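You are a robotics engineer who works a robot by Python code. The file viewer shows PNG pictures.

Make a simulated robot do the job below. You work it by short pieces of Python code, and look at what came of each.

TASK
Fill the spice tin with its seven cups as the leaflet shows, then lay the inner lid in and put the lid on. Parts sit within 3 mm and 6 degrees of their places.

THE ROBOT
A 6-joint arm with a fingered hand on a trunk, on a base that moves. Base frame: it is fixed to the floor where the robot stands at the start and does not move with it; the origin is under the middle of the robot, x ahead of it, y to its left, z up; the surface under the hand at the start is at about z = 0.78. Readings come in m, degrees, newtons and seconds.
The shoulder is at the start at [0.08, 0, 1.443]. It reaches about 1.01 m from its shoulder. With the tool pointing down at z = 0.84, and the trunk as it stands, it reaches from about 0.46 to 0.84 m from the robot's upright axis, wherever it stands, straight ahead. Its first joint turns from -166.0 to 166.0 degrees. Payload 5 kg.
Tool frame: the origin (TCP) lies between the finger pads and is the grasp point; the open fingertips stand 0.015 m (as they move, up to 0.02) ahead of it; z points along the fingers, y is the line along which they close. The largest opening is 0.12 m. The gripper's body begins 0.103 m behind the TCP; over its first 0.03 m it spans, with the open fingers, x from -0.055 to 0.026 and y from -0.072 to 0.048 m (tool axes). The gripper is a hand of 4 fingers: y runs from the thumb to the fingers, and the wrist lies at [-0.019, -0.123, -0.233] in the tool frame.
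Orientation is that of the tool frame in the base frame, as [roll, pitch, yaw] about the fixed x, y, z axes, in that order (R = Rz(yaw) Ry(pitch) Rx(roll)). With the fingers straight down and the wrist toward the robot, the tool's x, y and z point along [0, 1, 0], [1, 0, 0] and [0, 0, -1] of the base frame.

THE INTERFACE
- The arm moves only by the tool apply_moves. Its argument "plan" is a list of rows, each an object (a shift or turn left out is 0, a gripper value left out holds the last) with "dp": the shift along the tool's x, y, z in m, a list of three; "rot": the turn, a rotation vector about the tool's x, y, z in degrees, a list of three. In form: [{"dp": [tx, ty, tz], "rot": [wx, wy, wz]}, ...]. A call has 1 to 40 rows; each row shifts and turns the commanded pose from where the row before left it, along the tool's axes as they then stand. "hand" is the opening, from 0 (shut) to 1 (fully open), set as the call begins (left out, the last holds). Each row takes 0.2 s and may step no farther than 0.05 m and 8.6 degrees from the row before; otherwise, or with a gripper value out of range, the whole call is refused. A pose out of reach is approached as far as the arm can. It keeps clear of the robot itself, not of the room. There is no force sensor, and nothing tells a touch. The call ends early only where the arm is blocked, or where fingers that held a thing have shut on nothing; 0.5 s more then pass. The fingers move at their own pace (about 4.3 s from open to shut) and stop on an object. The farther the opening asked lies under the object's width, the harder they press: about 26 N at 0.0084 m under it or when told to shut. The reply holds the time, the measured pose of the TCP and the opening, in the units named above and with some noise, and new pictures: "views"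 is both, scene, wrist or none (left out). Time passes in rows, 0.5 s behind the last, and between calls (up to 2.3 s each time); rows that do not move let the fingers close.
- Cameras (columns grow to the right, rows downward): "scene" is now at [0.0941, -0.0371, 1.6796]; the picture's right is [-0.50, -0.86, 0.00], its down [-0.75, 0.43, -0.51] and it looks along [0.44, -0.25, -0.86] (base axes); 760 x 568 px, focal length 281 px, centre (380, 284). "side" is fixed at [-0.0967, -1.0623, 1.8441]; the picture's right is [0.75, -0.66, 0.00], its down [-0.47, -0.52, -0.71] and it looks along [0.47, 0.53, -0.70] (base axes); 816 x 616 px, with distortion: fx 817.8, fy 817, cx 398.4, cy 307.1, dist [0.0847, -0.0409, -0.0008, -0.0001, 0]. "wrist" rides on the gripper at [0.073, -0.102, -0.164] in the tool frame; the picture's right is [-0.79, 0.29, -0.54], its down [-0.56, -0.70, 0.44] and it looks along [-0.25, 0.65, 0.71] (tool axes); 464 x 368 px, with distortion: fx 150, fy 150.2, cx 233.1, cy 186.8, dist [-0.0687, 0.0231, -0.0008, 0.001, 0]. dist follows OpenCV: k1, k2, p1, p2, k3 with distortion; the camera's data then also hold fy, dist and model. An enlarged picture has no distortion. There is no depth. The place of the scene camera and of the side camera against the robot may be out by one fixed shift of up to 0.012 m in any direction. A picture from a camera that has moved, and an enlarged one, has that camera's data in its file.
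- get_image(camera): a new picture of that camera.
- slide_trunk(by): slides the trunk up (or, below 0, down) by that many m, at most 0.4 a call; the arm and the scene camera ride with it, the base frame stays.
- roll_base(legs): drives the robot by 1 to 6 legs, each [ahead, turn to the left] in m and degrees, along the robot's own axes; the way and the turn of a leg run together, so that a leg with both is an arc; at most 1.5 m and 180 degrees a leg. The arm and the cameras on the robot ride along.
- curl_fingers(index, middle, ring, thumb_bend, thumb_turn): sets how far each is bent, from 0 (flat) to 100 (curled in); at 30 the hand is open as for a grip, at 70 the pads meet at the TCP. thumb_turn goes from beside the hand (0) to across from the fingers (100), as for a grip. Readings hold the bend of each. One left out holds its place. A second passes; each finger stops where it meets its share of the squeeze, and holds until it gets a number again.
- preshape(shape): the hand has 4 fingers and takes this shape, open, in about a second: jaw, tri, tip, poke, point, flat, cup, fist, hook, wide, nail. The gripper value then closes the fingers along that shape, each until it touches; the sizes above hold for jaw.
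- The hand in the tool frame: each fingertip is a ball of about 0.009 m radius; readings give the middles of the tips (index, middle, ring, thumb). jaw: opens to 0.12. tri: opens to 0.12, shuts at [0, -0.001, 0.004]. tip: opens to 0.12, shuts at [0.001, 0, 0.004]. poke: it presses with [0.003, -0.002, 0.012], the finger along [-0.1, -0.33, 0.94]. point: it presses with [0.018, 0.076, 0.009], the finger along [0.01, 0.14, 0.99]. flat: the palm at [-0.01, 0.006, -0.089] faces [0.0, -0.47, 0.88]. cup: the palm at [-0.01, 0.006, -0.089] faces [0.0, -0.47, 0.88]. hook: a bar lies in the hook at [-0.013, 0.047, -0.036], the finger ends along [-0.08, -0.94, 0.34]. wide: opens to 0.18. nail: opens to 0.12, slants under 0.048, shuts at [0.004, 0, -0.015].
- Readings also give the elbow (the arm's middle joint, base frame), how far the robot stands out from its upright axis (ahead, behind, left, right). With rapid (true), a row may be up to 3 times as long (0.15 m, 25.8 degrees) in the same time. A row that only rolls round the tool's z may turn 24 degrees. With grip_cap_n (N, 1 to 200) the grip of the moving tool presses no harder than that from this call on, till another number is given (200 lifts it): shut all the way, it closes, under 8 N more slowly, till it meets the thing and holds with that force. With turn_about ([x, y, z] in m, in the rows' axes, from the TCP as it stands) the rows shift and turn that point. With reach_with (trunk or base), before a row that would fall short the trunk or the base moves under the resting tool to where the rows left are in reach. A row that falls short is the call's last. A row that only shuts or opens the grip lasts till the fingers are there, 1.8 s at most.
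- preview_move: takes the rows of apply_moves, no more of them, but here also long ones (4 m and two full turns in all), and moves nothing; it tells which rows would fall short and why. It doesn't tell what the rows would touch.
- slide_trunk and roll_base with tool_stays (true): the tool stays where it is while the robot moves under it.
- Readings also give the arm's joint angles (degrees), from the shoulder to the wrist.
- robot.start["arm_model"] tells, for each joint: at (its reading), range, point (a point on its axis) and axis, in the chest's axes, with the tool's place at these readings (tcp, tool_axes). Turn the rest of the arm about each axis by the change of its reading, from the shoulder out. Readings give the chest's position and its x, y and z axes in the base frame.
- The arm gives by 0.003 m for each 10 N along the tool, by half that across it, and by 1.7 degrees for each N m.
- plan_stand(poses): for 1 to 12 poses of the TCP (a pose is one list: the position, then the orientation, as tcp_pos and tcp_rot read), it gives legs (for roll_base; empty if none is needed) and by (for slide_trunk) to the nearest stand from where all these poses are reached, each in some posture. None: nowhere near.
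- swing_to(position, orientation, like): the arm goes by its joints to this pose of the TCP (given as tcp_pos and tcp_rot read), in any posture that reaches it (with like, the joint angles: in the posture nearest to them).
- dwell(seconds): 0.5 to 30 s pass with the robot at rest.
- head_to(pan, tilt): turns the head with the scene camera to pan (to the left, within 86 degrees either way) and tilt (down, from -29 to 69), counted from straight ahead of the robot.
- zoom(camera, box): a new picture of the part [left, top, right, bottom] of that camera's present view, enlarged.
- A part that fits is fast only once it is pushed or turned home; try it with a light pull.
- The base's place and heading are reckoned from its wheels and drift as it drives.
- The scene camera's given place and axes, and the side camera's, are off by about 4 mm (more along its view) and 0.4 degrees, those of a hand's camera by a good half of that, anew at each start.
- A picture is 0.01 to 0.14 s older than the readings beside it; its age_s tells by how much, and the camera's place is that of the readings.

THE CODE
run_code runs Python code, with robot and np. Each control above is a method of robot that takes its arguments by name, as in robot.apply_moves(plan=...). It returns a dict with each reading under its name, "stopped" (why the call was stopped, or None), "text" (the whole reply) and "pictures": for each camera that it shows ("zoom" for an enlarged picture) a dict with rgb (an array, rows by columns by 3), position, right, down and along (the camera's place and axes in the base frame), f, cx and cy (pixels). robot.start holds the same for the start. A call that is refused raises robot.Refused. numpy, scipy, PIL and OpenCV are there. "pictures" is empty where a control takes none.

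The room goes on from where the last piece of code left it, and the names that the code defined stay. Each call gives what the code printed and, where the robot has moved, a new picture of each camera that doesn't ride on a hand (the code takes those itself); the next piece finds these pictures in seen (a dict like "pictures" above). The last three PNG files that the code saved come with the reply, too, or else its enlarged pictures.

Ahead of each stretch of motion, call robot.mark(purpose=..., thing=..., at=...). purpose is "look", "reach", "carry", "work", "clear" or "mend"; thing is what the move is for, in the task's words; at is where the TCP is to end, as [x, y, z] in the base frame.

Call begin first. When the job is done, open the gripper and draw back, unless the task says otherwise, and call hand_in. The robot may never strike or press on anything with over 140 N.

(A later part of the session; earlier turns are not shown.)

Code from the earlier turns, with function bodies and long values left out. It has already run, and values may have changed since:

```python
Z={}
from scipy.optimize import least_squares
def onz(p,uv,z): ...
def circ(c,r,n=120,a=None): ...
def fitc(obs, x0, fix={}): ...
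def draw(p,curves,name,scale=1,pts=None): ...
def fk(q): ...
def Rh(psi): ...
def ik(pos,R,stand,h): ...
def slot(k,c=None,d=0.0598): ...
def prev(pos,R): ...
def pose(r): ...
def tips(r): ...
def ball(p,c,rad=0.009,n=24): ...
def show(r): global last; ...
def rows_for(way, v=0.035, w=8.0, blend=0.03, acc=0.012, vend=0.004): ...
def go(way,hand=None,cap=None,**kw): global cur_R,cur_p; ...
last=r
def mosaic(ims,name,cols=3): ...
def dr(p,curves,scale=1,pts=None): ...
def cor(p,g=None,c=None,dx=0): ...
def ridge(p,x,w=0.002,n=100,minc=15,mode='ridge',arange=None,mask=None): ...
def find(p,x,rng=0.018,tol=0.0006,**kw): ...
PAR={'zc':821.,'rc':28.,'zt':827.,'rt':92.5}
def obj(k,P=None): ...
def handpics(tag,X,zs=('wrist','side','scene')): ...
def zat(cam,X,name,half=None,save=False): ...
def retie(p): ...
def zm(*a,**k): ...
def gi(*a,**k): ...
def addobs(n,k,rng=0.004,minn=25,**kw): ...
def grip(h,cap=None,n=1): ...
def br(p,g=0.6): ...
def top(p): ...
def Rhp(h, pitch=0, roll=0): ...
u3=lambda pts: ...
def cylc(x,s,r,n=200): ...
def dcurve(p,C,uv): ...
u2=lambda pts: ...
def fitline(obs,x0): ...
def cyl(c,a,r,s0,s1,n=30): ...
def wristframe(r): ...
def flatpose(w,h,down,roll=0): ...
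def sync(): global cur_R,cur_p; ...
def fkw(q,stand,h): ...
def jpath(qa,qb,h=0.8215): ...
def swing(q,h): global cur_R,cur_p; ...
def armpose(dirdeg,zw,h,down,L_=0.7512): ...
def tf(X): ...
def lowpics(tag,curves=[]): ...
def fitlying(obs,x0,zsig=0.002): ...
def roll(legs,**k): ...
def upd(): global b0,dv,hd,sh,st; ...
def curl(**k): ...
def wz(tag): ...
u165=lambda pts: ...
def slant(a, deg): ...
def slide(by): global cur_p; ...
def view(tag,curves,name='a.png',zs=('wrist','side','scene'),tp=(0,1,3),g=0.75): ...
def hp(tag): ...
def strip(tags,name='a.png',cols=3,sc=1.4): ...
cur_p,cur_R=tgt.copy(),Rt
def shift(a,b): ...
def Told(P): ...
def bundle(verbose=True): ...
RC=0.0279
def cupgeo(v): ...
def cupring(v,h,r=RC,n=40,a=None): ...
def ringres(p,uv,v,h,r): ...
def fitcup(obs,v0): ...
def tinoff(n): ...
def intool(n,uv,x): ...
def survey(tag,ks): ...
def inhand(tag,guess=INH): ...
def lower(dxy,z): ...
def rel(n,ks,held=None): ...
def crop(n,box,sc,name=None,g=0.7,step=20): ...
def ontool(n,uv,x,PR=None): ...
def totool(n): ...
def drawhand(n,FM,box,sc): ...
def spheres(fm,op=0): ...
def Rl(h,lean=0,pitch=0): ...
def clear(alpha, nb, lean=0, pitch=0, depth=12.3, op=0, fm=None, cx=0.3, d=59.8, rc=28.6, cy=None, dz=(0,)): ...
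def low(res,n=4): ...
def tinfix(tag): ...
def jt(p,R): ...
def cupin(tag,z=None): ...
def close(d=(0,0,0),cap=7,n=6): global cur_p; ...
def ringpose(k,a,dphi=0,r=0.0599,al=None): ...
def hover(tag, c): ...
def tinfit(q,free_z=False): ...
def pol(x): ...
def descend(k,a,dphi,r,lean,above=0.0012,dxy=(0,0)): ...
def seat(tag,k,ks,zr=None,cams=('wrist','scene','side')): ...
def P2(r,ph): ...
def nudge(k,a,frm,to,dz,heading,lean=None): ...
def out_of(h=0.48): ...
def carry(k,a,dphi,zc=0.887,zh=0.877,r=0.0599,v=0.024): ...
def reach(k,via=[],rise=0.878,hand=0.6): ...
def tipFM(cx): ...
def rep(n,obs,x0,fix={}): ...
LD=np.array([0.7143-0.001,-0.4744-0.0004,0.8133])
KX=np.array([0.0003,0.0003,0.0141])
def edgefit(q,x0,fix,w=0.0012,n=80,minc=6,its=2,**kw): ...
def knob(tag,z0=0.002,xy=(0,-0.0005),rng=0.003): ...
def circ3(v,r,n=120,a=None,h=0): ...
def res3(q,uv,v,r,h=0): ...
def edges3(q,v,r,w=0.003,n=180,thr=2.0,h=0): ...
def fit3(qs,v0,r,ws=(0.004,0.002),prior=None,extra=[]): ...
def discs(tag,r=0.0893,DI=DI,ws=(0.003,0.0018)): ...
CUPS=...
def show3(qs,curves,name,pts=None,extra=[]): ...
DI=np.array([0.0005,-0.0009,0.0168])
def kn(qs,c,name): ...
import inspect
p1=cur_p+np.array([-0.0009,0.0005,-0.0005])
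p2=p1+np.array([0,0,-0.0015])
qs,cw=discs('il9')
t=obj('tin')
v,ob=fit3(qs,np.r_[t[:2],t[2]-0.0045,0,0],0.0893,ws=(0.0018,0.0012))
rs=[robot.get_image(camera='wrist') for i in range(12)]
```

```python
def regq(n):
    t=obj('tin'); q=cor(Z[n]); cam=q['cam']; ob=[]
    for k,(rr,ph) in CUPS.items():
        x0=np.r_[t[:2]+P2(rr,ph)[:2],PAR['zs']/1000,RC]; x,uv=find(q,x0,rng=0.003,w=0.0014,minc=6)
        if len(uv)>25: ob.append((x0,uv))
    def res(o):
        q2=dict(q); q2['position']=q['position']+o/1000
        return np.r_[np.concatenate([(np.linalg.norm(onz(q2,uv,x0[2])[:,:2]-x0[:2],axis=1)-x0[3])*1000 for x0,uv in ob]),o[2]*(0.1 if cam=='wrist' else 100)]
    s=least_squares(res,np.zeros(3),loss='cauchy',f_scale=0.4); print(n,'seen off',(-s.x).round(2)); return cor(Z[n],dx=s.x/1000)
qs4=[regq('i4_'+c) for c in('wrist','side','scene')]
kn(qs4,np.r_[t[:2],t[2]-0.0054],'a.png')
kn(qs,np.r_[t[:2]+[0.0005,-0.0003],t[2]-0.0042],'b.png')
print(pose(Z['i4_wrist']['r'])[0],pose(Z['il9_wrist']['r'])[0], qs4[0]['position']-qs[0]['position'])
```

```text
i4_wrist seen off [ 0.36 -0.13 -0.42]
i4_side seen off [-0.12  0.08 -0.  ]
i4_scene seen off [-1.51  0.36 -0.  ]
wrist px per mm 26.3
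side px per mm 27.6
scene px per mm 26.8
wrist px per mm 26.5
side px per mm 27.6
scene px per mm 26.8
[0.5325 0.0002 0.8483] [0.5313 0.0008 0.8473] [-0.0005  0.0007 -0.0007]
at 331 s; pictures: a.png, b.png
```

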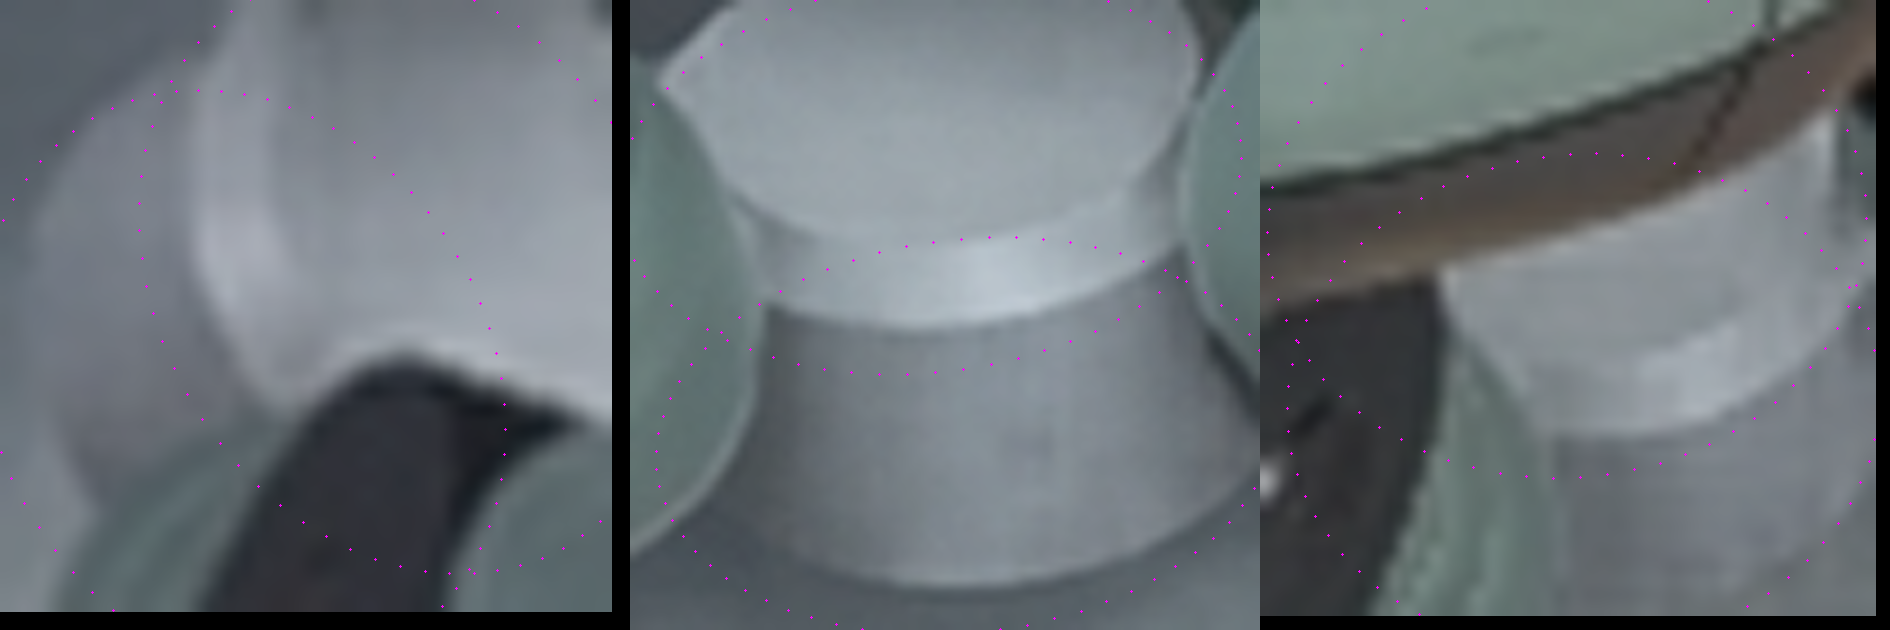

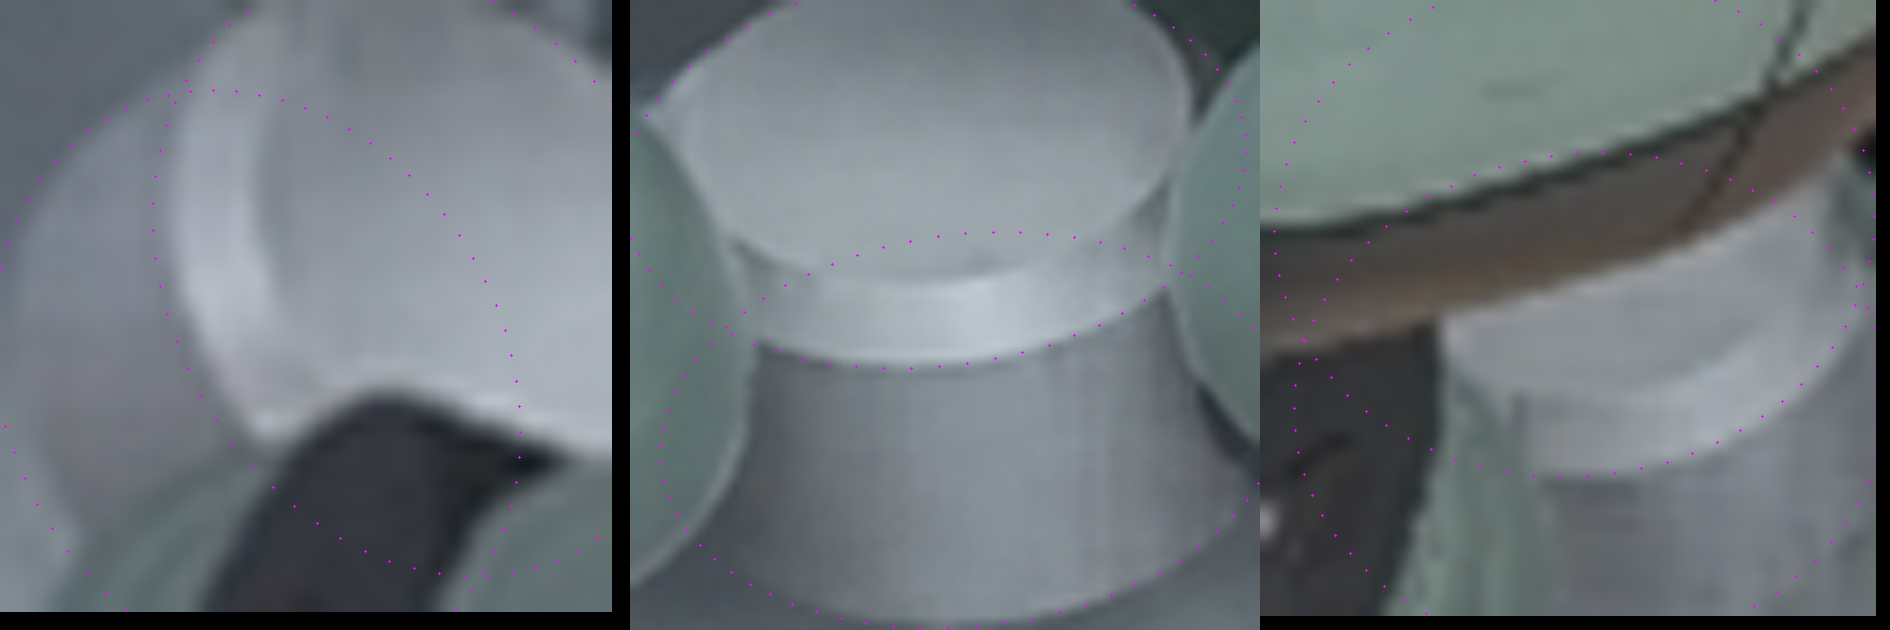

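```python
ks=[k for k in Z if 'r' in Z[k] and Z[k]['r'] is not None and Z[k]['r'].get('t',0)>305]
seen_t=set()
for k in ks:
    r=Z[k]['r']
    if r['t'] in seen_t: continue
    seen_t.add(r['t']); print(k,r['t'],r['tcp_pos'],r['tcp_rot'],r['grip_width'],r['fingertips'])
```

```text
_tmp 331.1 [0.5313, 0.0008, 0.8473] [177.7, -1.2, 78.3] 0.0131 [[0.0108, 0.0154, 0.0056], [-0.0112, 0.0144, 0.0041], [-0.0331, -0.0053, -0.0775], [-0.0002, -0.019, 0.0027]]
y5_wrist 305.6 [0.5988, 0.0015, 0.8202] [-179.6, -3.4, 176.2] 0.0557 [[0.0008, 0.0356, 0.0053], [-0.0103, -0.003, -0.0684], [-0.0339, -0.005, -0.0784], [-0.0015, -0.0382, 0.003]]
y6_wrist 307.5 [0.5993, -0.0004, 0.8712] [-179.7, -3.4, 176.3] 0.0573 [[0.0003, 0.0375, 0.0058], [-0.0104, -0.0047, -0.0561], [-0.0323, -0.0082, -0.0665], [-0.0003, -0.0392, 0.0029]]
s17_side 313.8 [0.6346, -0.667, 0.8078] [179.6, 0.1, 69.8] 0.0441 [[0.0112, 0.0302, 0.0052], [-0.0113, 0.0312, 0.0056], [-0.0327, -0.0086, -0.0662], [-0.0001, -0.0306, 0.0028]]
i0b 314.9 [0.6311, -0.6675, 0.8053] [179.6, 0.1, 69.9] 0.0334 [[0.0112, 0.0249, 0.0037], [-0.0108, 0.0235, 0.004], [-0.033, -0.0074, -0.0657], [-0.0003, -0.0254, 0.0033]]
i1 317.7 [0.6315, -0.6676, 0.8049] [179.7, 0.0, 70.0] 0.0142 [[0.0108, 0.0154, 0.0056], [-0.0122, 0.0131, 0.0039], [-0.0322, -0.0065, -0.0771], [-0.0004, -0.0183, 0.003]]
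i1b 319.2 [0.6312, -0.6686, 0.8149] [179.7, 0.0, 70.0] 0.0128 [[0.0108, 0.0154, 0.0056], [-0.0123, 0.0133, 0.0049], [-0.0331, -0.0053, -0.0775], [-0.0004, -0.0183, 0.003]]
i1c 320.7 [0.6255, -0.6647, 0.8321] [177.5, -0.7, 69.9] 0.0128 [[0.0108, 0.0154, 0.0056], [-0.0101, 0.0133, 0.005], [-0.0331, -0.0053, -0.0775], [-0.0004, -0.0183, 0.003]]
i2_wrist 327.7 [0.5285, 0.0034, 0.8605] [176.6, -1.1, 78.2] 0.0134 [[0.0108, 0.0154, 0.0056], [-0.0109, 0.0129, 0.0041], [-0.0331, -0.0053, -0.0775], [-0.0002, -0.0188, 0.0042]]
i3_wrist 328.7 [0.5321, 0.0015, 0.8569] [177.2, -1.0, 78.2] 0.0133 [[0.0108, 0.0154, 0.0056], [-0.0109, 0.0129, 0.0041], [-0.0331, -0.0053, -0.0775], [-0.0002, -0.0188, 0.0042]]
i4_wrist 330.0 [0.5325, 0.0002, 0.8483] [177.2, -1.1, 78.2] 0.0129 [[0.0108, 0.0154, 0.0056], [-0.0113, 0.0127, 0.0047], [-0.0331, -0.0053, -0.0775], [-0.0001, -0.0189, 0.0029]]
at 331 s; pictures: none, as the robot has not moved
```

```python
robot.mark(purpose='clear',thing='inner lid',at=(cur_p+[0,0,0.05]).tolist())
grip(0.36)
qs,cw=discs('il10')
kn(qs,np.r_[t[:2]+[0.0005,-0.0003],t[2]-0.0042],'a.png')
a=zm('side',[330,160,430,255],'lf5',False); b=zm('scene',[370,190,450,250],'lf5s',False); c=zm('side',[450,295,590,400],'lid_side',False); d=zm('side',[450,160,540,240],'lf4',False)
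mosaic([a['rgb'],b['rgb'],c['rgb'],d['rgb']],'b.png',2)
```

```text
{'stopped': None, 't': 332.8, 'tcp_pos': [0.5314, 0.0009, 0.8472], 'tcp_rot': [177.9, -1.2, 78.3], 'grip_width': 0.0498, 'bend': [56.0, 56.0, 95.0, 52.0, 100.0], 'fingertips': [[0.0113, 0.0299, 0.0054], [-0.011, 0.0296, 0.0044], [-0.0328, -0.0086, -0.0659], [0.0004, -0.0399, 0.003]], 'joint angles': [-64.0, 9.1, 0.0, 111.2, -31.7, -95.1, 47.9]}
  cmd [0.5299 0.001  0.8462] err mm [ 1.4681 -0.129   0.989 ]
wrist seen off [-0.43  0.51 -0.77] cups 5 med 0.24
  held centre by hand pose: off tin [ 1.6 -0.6 -4.3]
side seen off [-0.38  0.1   0.  ] cups 7 med 0.21
scene seen off [-1.7   0.57  0.  ] cups 4 med 0.12
wrist px per mm 26.5
side px per mm 27.6
scene px per mm 26.8
at 333 s; pictures: scene, side, a.png, b.png
```

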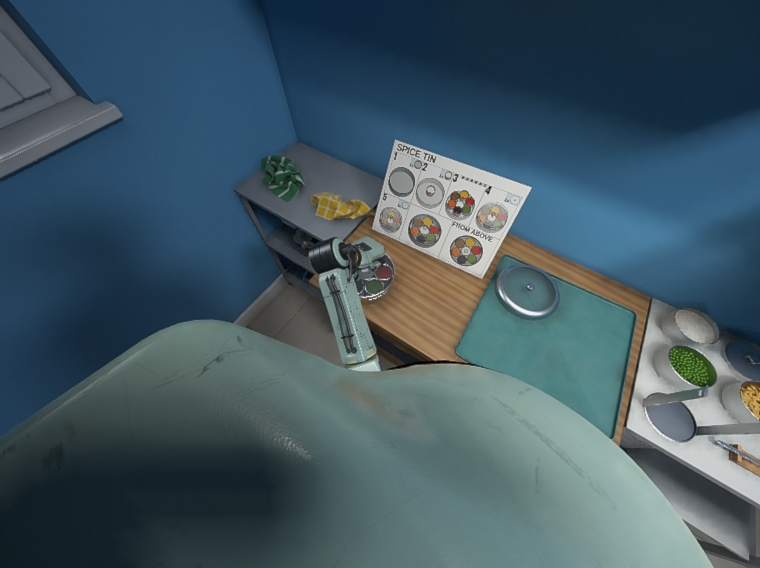

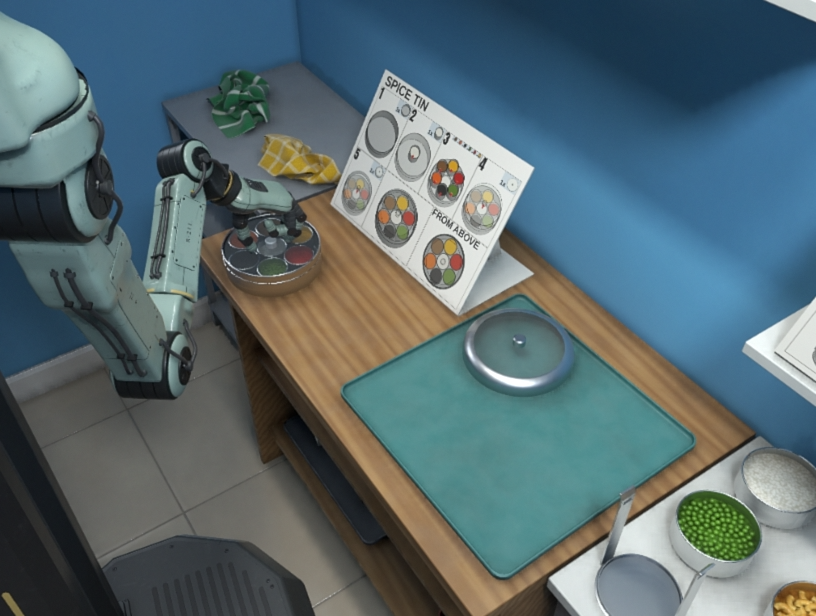

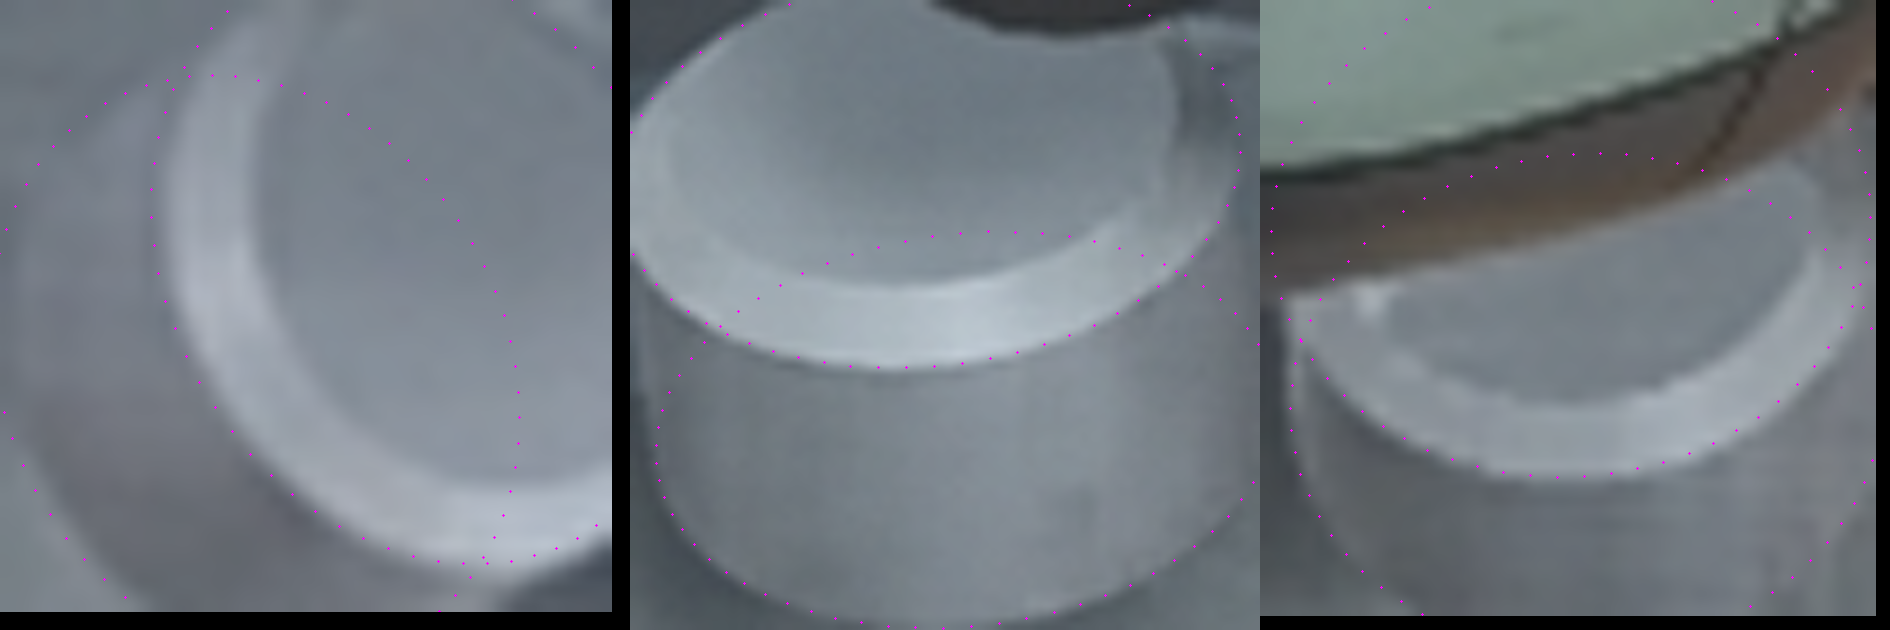

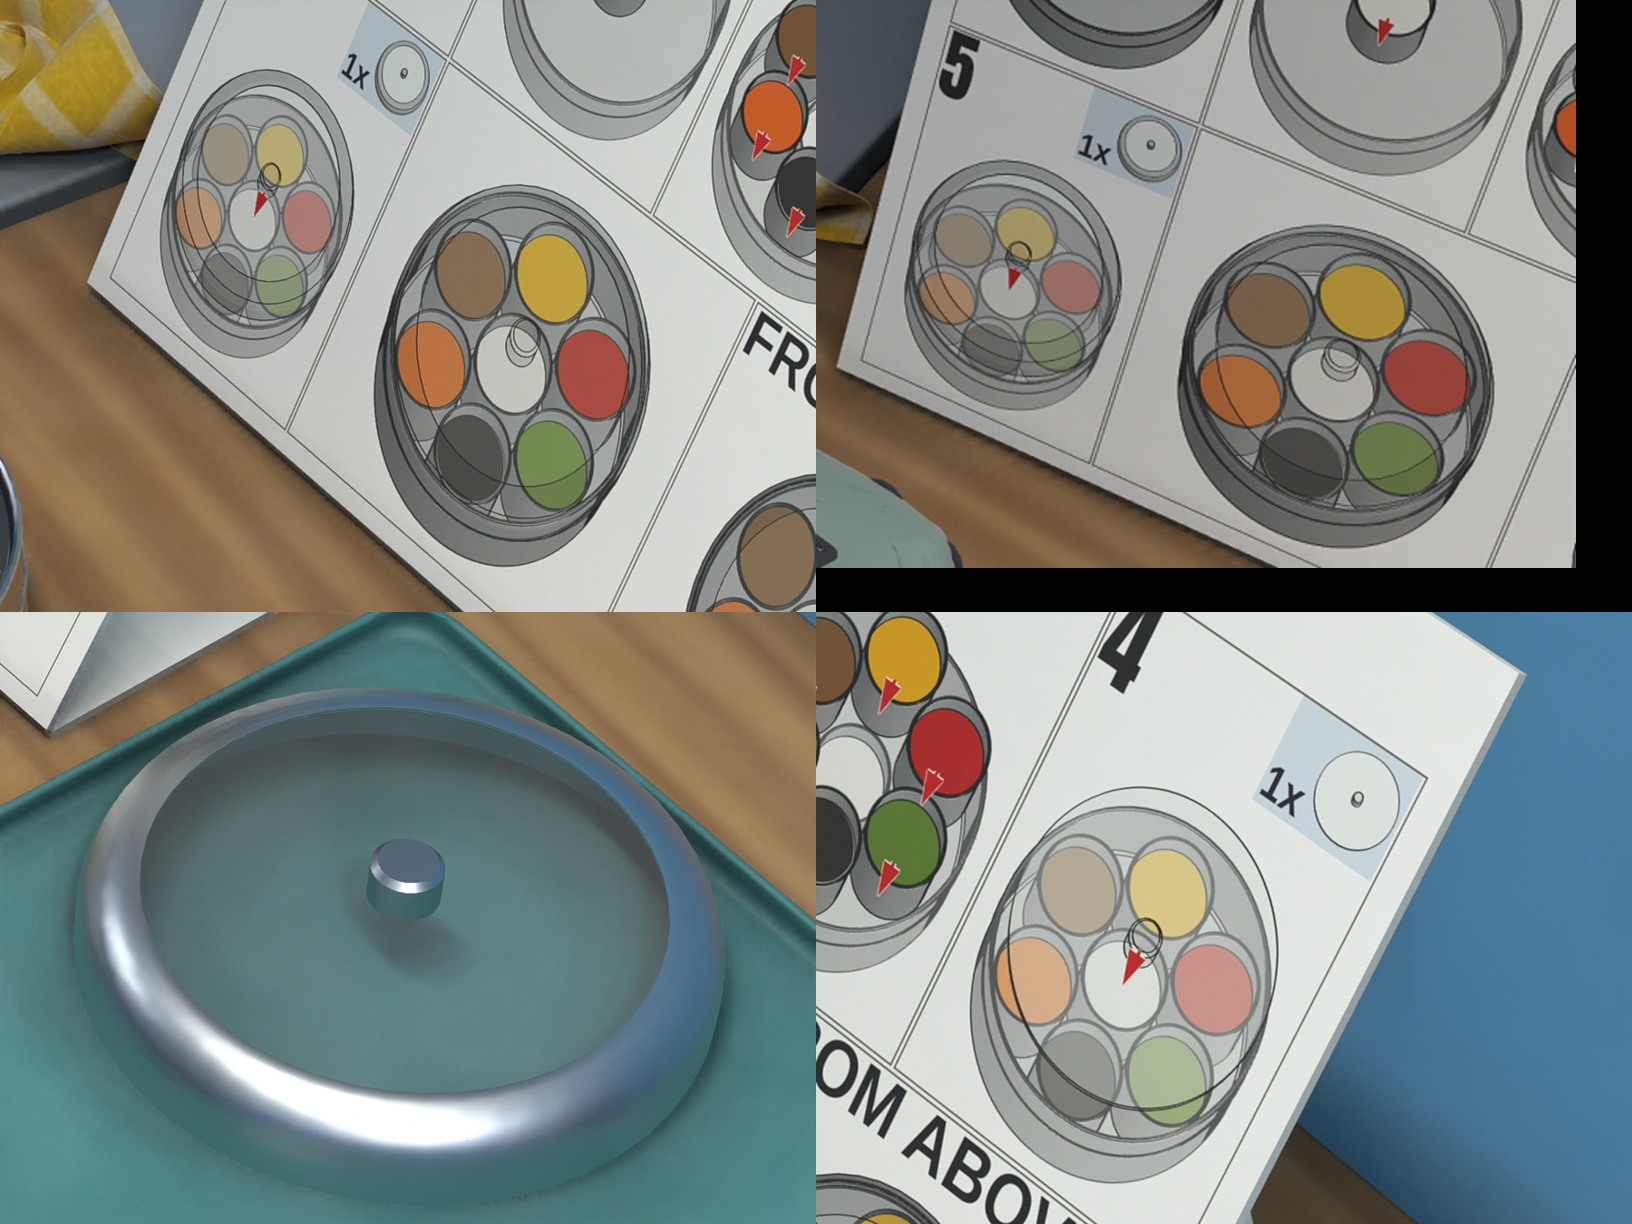

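```python
RL=Rh(-20); LD=np.array(LD,float); pL=LD-RL@np.array(KX)
print(pL,jt(pL,RL),jt(pL+[0,0,0.05],RL))
up=cur_p+[0,0,0.06]
way=[(up,cur_R),(np.array([0.60,-0.40,0.905]),RL),(pL+[0,0,0.05],RL),(pL+[-0.0015,0,0.004],RL)]
robot.mark(purpose='reach',thing='lid',at=pL.tolist())
go(way,v=0.04,acc=0.01,blend=[0.03,0.08,0.025],vend=0.003)
x,im=knob('L0',z0=0.006,rng=0.004)
print(tips(last) if callable(tips) else '')
out=survey('s20',list(CUPS.keys()))
a=zat('side',circ(LD,0.06),'L0_side')
mosaic([im,a['rgb']],'a.png',2)
```

```text
[ 0.7129 -0.475   0.8274] ([-0.0, 20.0, 0.0, 93.0, -1.0, -76.0, 2.0], np.float64(0.0)) ([-0.0, 23.0, 0.0, 98.0, -1.0, -83.0, 2.0], np.float64(0.0))
21 rows
{'stopped': None, 't': 337.6, 'tcp_pos': [0.7129, -0.4748, 0.8315], 'tcp_rot': [179.6, 0.0, 70.2], 'grip_width': 0.0431, 'bend': [56.0, 56.0, 95.0, 56.0, 100.0], 'fingertips': [[0.0113, 0.0299, 0.0054], [-0.011, 0.0312, 0.004], [-0.0328, -0.0086, -0.0659], [0.0, -0.0311, 0.0035]], 'joint angles': [-0.2, 20.4, 0.0, 92.7, -1.2, -75.7, 1.8]}
  cmd [ 0.7114 -0.475   0.8314] err mm [1.4845 0.1793 0.1   ]
L0 knob shoulder in tool [-1.6  1.1  6.  11. ] free z [-1.7  1.3  6.3 11. ] 64 0.13
[[ 0.7449 -0.4743  0.8263]
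 [ 0.7386 -0.4957  0.8277]
 [ 0.6933 -0.5026  0.8973]
 [ 0.6837 -0.4643  0.8278]]
tin seen off [-0.08 -0.  ] 130
tin seen off [-1.59  0.5 ] 157
white off slot [-0.1 -0.6  0.1] r,phi 0.6 -102.4 rms 0.19 [([-0.1, -0.4], 57), ([-0.0, -0.6], 81)]
green off slot [-0.3 -1.1  0. ] r,phi 60.9 -123.2 rms 0.18 [([-0.3, -1.0], 79), ([-0.2, -1.1], 92)]
black off slot [-0.4 -0.4 -0.1] r,phi 60.2 177.4 rms 0.14 [([-0.5, -0.5], 94), ([-0.4, -0.5], 91)]
orange off slot [-0.5  0.5  0.1] r,phi 60.5 117.7 rms 0.24 [([-0.6, 0.7], 87), ([-0.4, 0.5], 100)]
brown off slot [-0.2 -0.5  0.3] r,phi 59.2 57.9 rms 0.15 [([-0.0, -0.2], 90), ([0.1, -0.4], 91)]
red off slot [-1.   0.3  0. ] r,phi 59.1 -64.2 rms 0.17 [([-1.0, 0.4], 91), ([-1.0, 0.3], 100)]
yellow off slot [0.8 0.8 0.1] r,phi 60.5 -2.3 rms 0.22 [([0.8, 1.0], 100), ([0.9, 0.8], 91)]
at 338 s; pictures: scene, side, a.png
```

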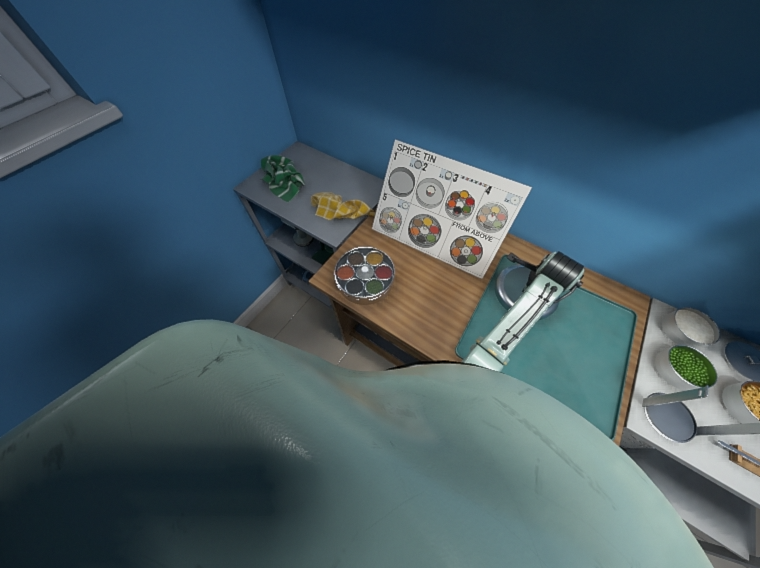

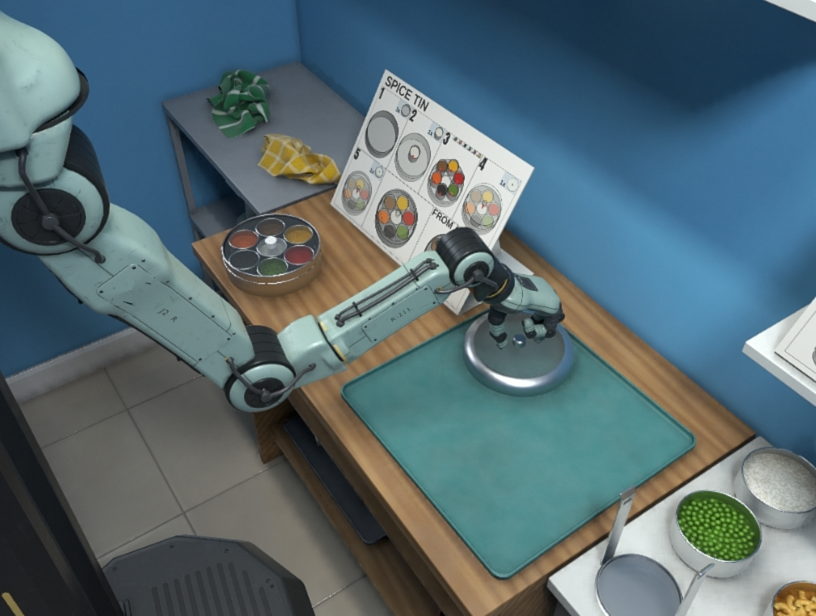

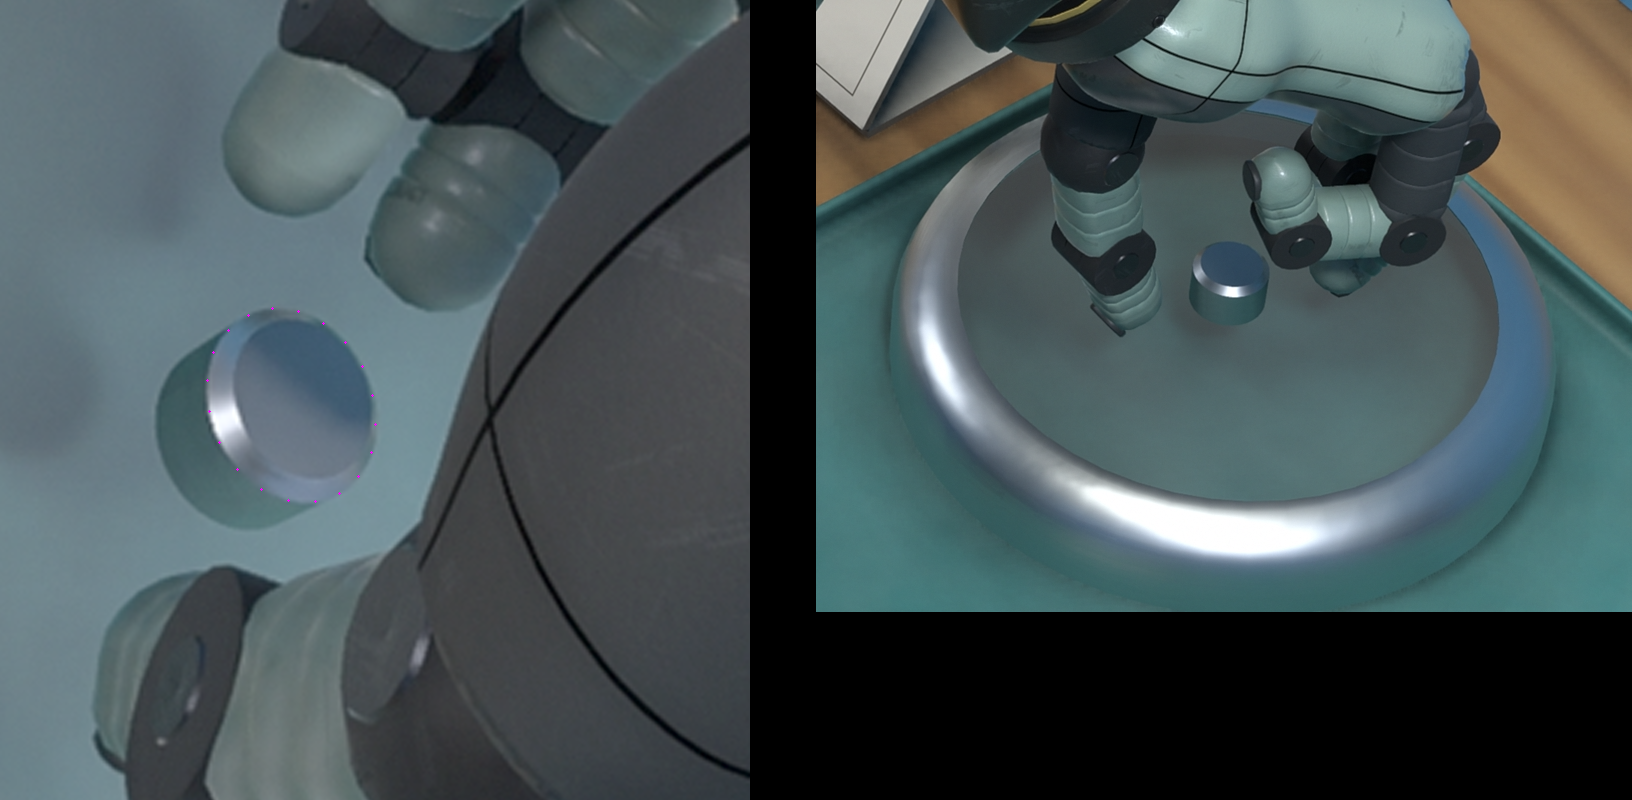

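```python
t=obj('tin')
qs=[regq('s20_'+c) for c in('side','scene')]
obs=[]
for q in qs:
    x,uv,e=edgefit(q,np.r_[t[:2]+[0.0005,-0.0003],t[2]+0.0088,0.011],{2:t[2]+0.0088,3:0.011},w=0.0009); obs.append((q,uv)); print(((x-t)*1000).round(1),len(uv),e)
x,e=fitc(obs,x,{3:0.011}); print('inner knob shoulder',((x-t)*1000).round(1),e)
ims=[dr(q,[circ(np.r_[t[:2]+[0.0005,-0.0003],t[2]-0.0032],0.0893,40)],1.2) for q in qs]
w=zat('wrist',np.r_[circ(LD,0.1),circ(LD-[0,0,0.025],0.1)],'L0_wrist'); qw=cor(w)
ims.append(dr(qw,[circ(LD-[0,0,0.0009],0.0785,40),circ(LD-[0,0,0.0248],0.0963,40)],2.1))
ims.append(dr(cor(Z['L0_side']),[circ(LD-[0,0,0.0009],0.0785,40),circ(LD-[0,0,0.0248],0.0963,40)],1.2))
mosaic(ims,'a.png',2)
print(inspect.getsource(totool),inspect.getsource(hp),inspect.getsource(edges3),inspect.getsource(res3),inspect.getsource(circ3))
```

```text
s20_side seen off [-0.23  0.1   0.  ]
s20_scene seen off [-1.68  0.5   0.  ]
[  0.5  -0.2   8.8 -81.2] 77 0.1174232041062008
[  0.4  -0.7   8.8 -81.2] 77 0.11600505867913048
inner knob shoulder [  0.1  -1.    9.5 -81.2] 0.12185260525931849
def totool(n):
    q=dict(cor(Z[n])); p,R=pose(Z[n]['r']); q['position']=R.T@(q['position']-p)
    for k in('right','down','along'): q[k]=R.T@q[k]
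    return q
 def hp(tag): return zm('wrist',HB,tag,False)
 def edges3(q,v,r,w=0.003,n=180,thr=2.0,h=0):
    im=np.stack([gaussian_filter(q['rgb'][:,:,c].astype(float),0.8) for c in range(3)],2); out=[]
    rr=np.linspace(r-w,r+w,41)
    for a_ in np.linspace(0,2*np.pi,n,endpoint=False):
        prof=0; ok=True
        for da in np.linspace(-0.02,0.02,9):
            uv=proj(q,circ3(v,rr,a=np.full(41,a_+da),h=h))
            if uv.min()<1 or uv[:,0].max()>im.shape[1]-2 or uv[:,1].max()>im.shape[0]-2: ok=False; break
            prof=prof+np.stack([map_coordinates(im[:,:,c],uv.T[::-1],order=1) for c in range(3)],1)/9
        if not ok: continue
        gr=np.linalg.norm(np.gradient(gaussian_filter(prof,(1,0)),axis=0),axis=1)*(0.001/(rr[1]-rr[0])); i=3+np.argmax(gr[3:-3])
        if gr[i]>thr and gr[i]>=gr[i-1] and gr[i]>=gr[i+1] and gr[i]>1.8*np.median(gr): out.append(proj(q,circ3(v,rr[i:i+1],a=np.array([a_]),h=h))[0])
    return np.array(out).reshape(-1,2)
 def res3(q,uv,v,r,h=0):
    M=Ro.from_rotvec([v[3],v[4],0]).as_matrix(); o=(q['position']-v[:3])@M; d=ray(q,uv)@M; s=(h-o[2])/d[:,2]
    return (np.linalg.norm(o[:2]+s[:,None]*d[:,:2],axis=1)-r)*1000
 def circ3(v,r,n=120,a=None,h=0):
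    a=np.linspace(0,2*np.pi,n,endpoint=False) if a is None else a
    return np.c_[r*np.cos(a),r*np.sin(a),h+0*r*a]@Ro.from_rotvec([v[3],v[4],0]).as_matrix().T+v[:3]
at 338 s; pictures: a.png
```

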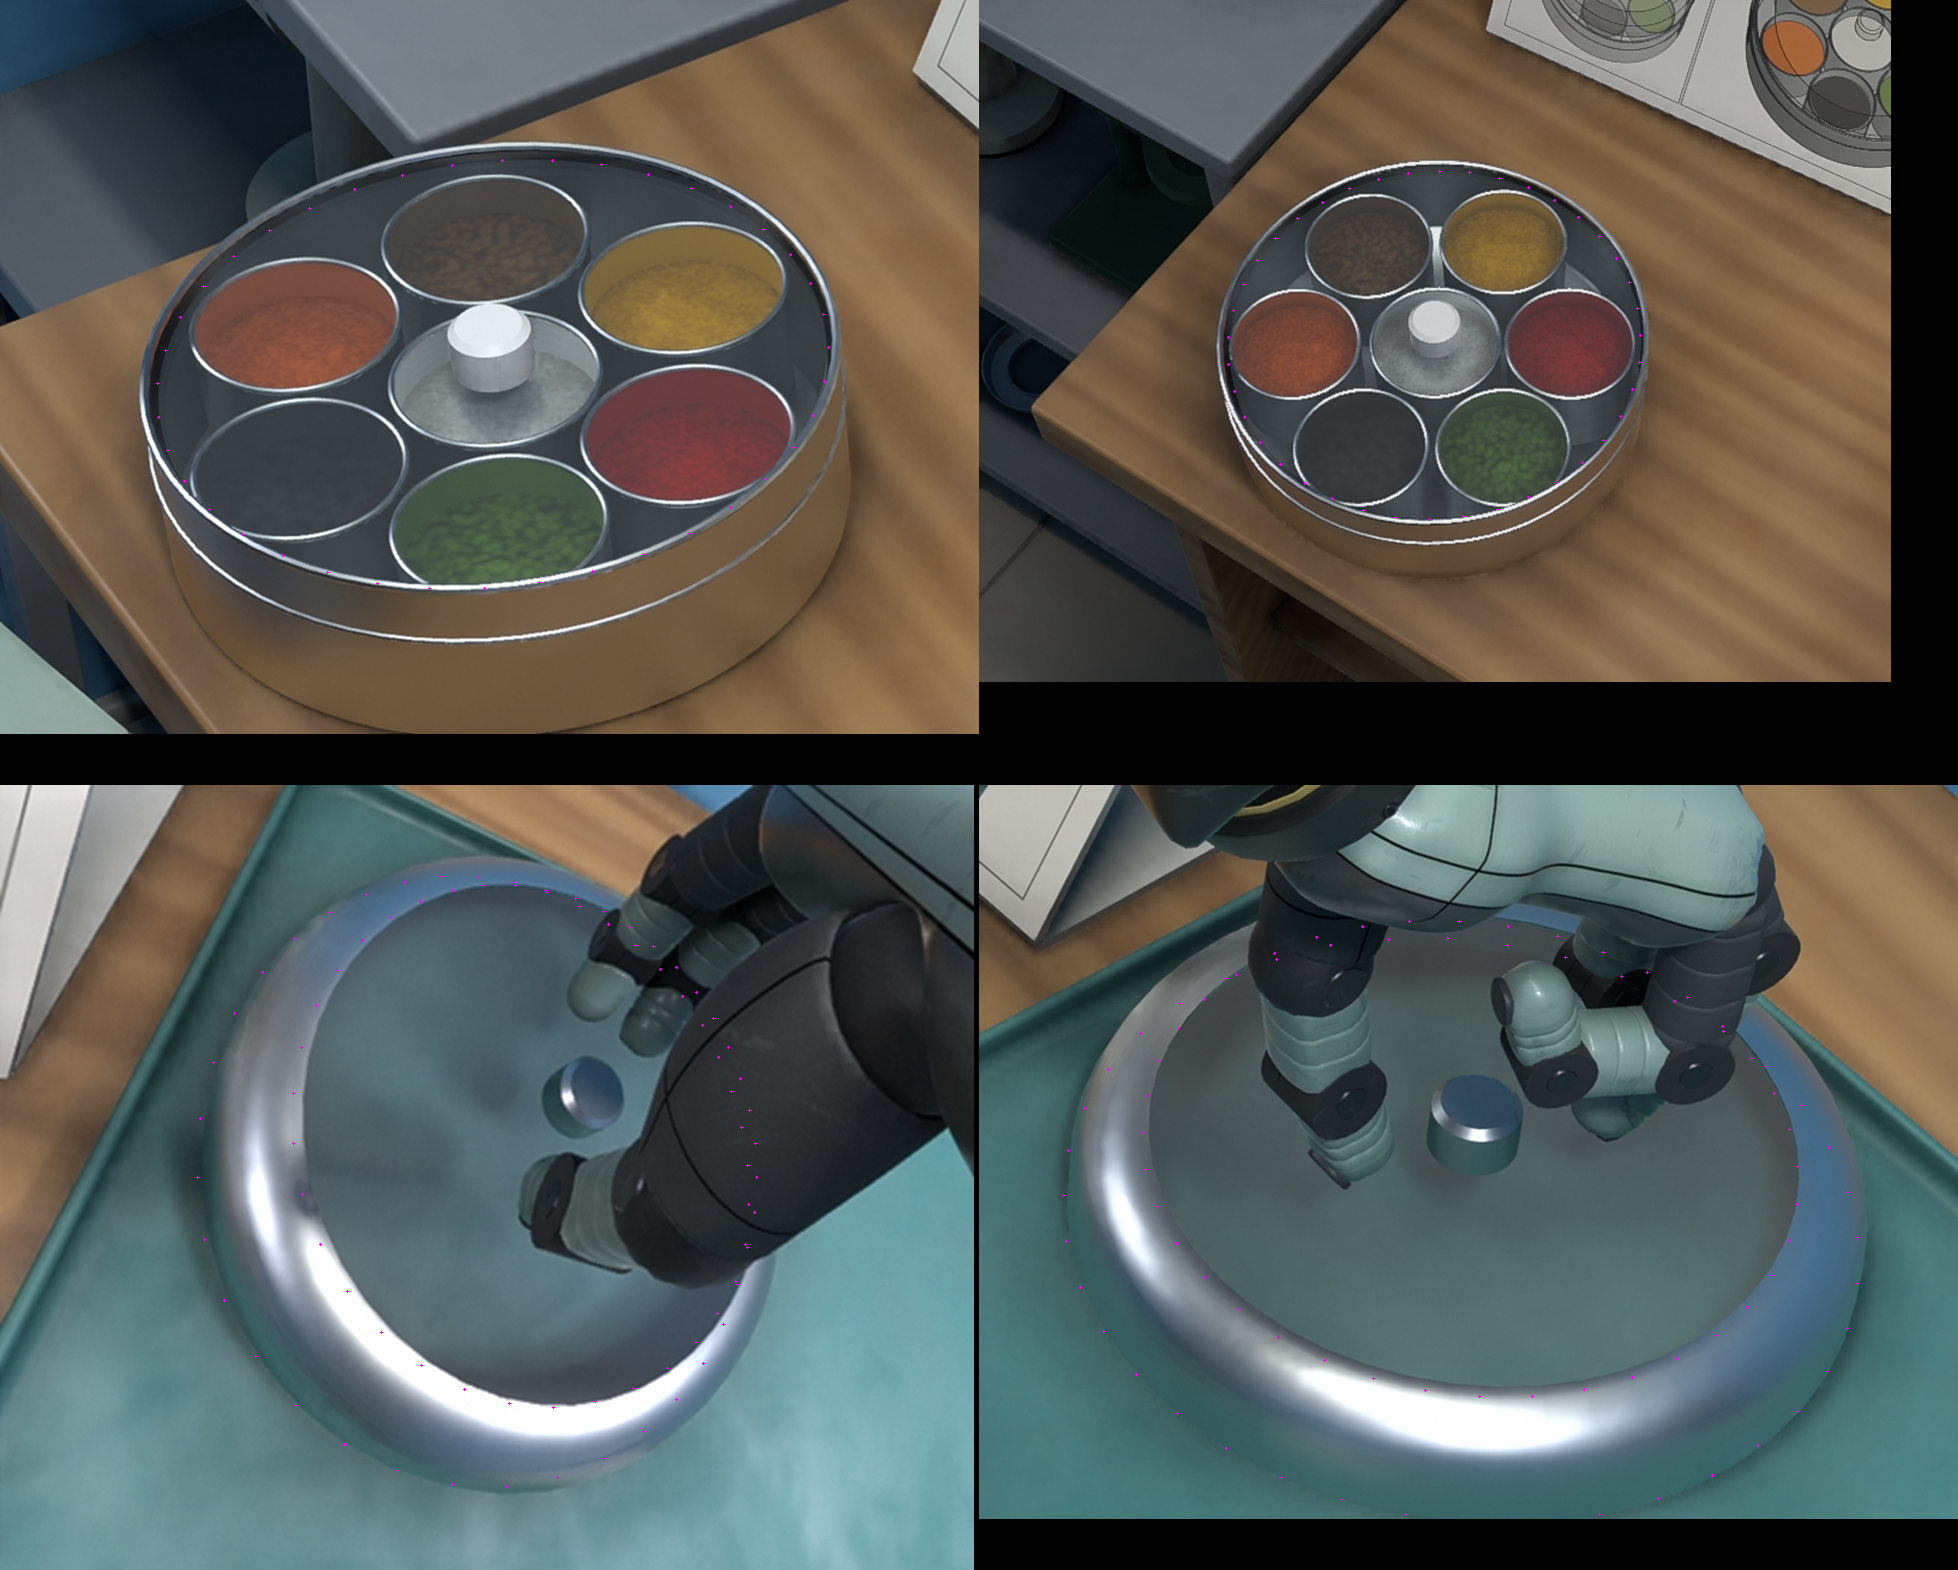

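```python
q=totool('L0_wrist')
v,ob=fit3([q],[-0.0016,0.0011,0.019,0,0],0.0785,ws=(0.003,0.0015))
x,e=fitc([(q,ob[0][1])],[v[0],v[1],v[2],0.0785],{2:0.019}); print(x*1000,e)
qs_=cor(Z['L0_side'])
v2,ob2=fit3([qs_],np.r_[LD-[0,0,0.0009],0,0],0.0785,ws=(0.003,0.0015))
x,uv,e=edgefit(qs_,np.r_[v2[:2],0.8251,0.011],{2:0.8251,3:0.011},w=0.0012); print('side knob',x*1000,len(uv),e)
qk=cor(Z['L0']); p,R=pose(Z['L0']['r']); x0=p+R@np.array([-0.0016,0.0011,0.006]); xw,uvw,e=edgefit(qk,np.r_[x0,0.011],{2:x0[2],3:0.011},w=0.0009); print('wrist knob',xw*1000)
print(fitc([(qs_,uv),(qk,uvw)],xw,{3:0.011}))
for n in('i0b','i1','i1b'):
    q=totool(n); x,uv,e=edgefit(q,[0,-0.0005,0.003,0.011],{2:0.003,3:0.011},w=0.0012); print(n,x*1000,fitc([(q,uv)],x,{3:0.011})[0]*1000,len(uv))
```

```text
n [93] med 0.05 centre [-1.7  1.4 17.9] tilt [-0.02 -0.39]
[-2.2163  1.9614 19.     79.0145] 0.29446903085961507
n [86] med 0.07 centre [ 722.1 -468.9  804.5] tilt [ 0.   -0.14]
side knob [ 722.3389 -468.5166  825.1      11.    ] 14 0.4203352901079105
wrist knob [ 713.4405 -476.6744  825.5078   11.    ]
(array([ 0.7131, -0.476 ,  0.8266,  0.011 ]), 2.2056420982112854)
i0b [ 0.6389  0.5252  3.     11.    ] [ 0.3194  0.9705  3.7697 11.    ] 79
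i1 [ 0.2594 -0.5489  3.     11.    ] [-1.0028  1.4069  6.2439 11.    ] 53
i1b [ 0.2865 -0.3712  3.     11.    ] [-0.4371  0.8115  4.8906 11.    ] 50
at 338 s; pictures: none, as the robot has not moved
```

```python
p1=cur_p+cur_R@np.array([-0.0021,0.0010,0.0012]); p2=cur_p+cur_R@np.array([-0.0021,0.0010,0.0032])
robot.mark(purpose='reach',thing='lid',at=p2.tolist())
go([(p1,cur_R),(p2,cur_R)],hand=0.27,v=0.002,acc=0.002,blend=0.001)
x,im=knob('L1',z0=0.003,rng=0.003)
zat('wrist',np.r_[circ(LD,0.1),circ(LD-[0,0,0.025],0.1)],'L1_wrist')
v,ob=fit3([totool('L1_wrist')],[0,0,0.015,0,0],0.0785,ws=(0.003,0.0015))
a=zat('side',circ(LD,0.04),'L1_side')
mosaic([im,a['rgb']],'a.png',2)
```

```text
3 rows
{'stopped': None, 't': 338.6, 'tcp_pos': [0.7119, -0.4762, 0.8294], 'tcp_rot': [179.5, 0.0, 70.2], 'grip_width': 0.0338, 'bend': [60.0, 59.0, 95.0, 59.0, 100.0], 'fingertips': [[0.0104, 0.0239, 0.0047], [-0.0107, 0.0262, 0.0044], [-0.0322, -0.0078, -0.0659], [0.0004, -0.0238, 0.0034]], 'joint angles': [0.1, 20.3, 0.0, 92.7, -1.0, -75.5, 1.5]}
  cmd [ 0.7116 -0.4773  0.8282] err mm [0.2631 1.0947 1.2   ]
L1 knob shoulder in tool [ 1.7 -0.1  3.  11. ] free z [ 0.8  1.3  5.4 11. ] 68 0.22
n [95] med 0.05 centre [ 0.8  1.5 16.9] tilt [-0.11 -0.28]
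at 339 s; pictures: scene, side, a.png
```

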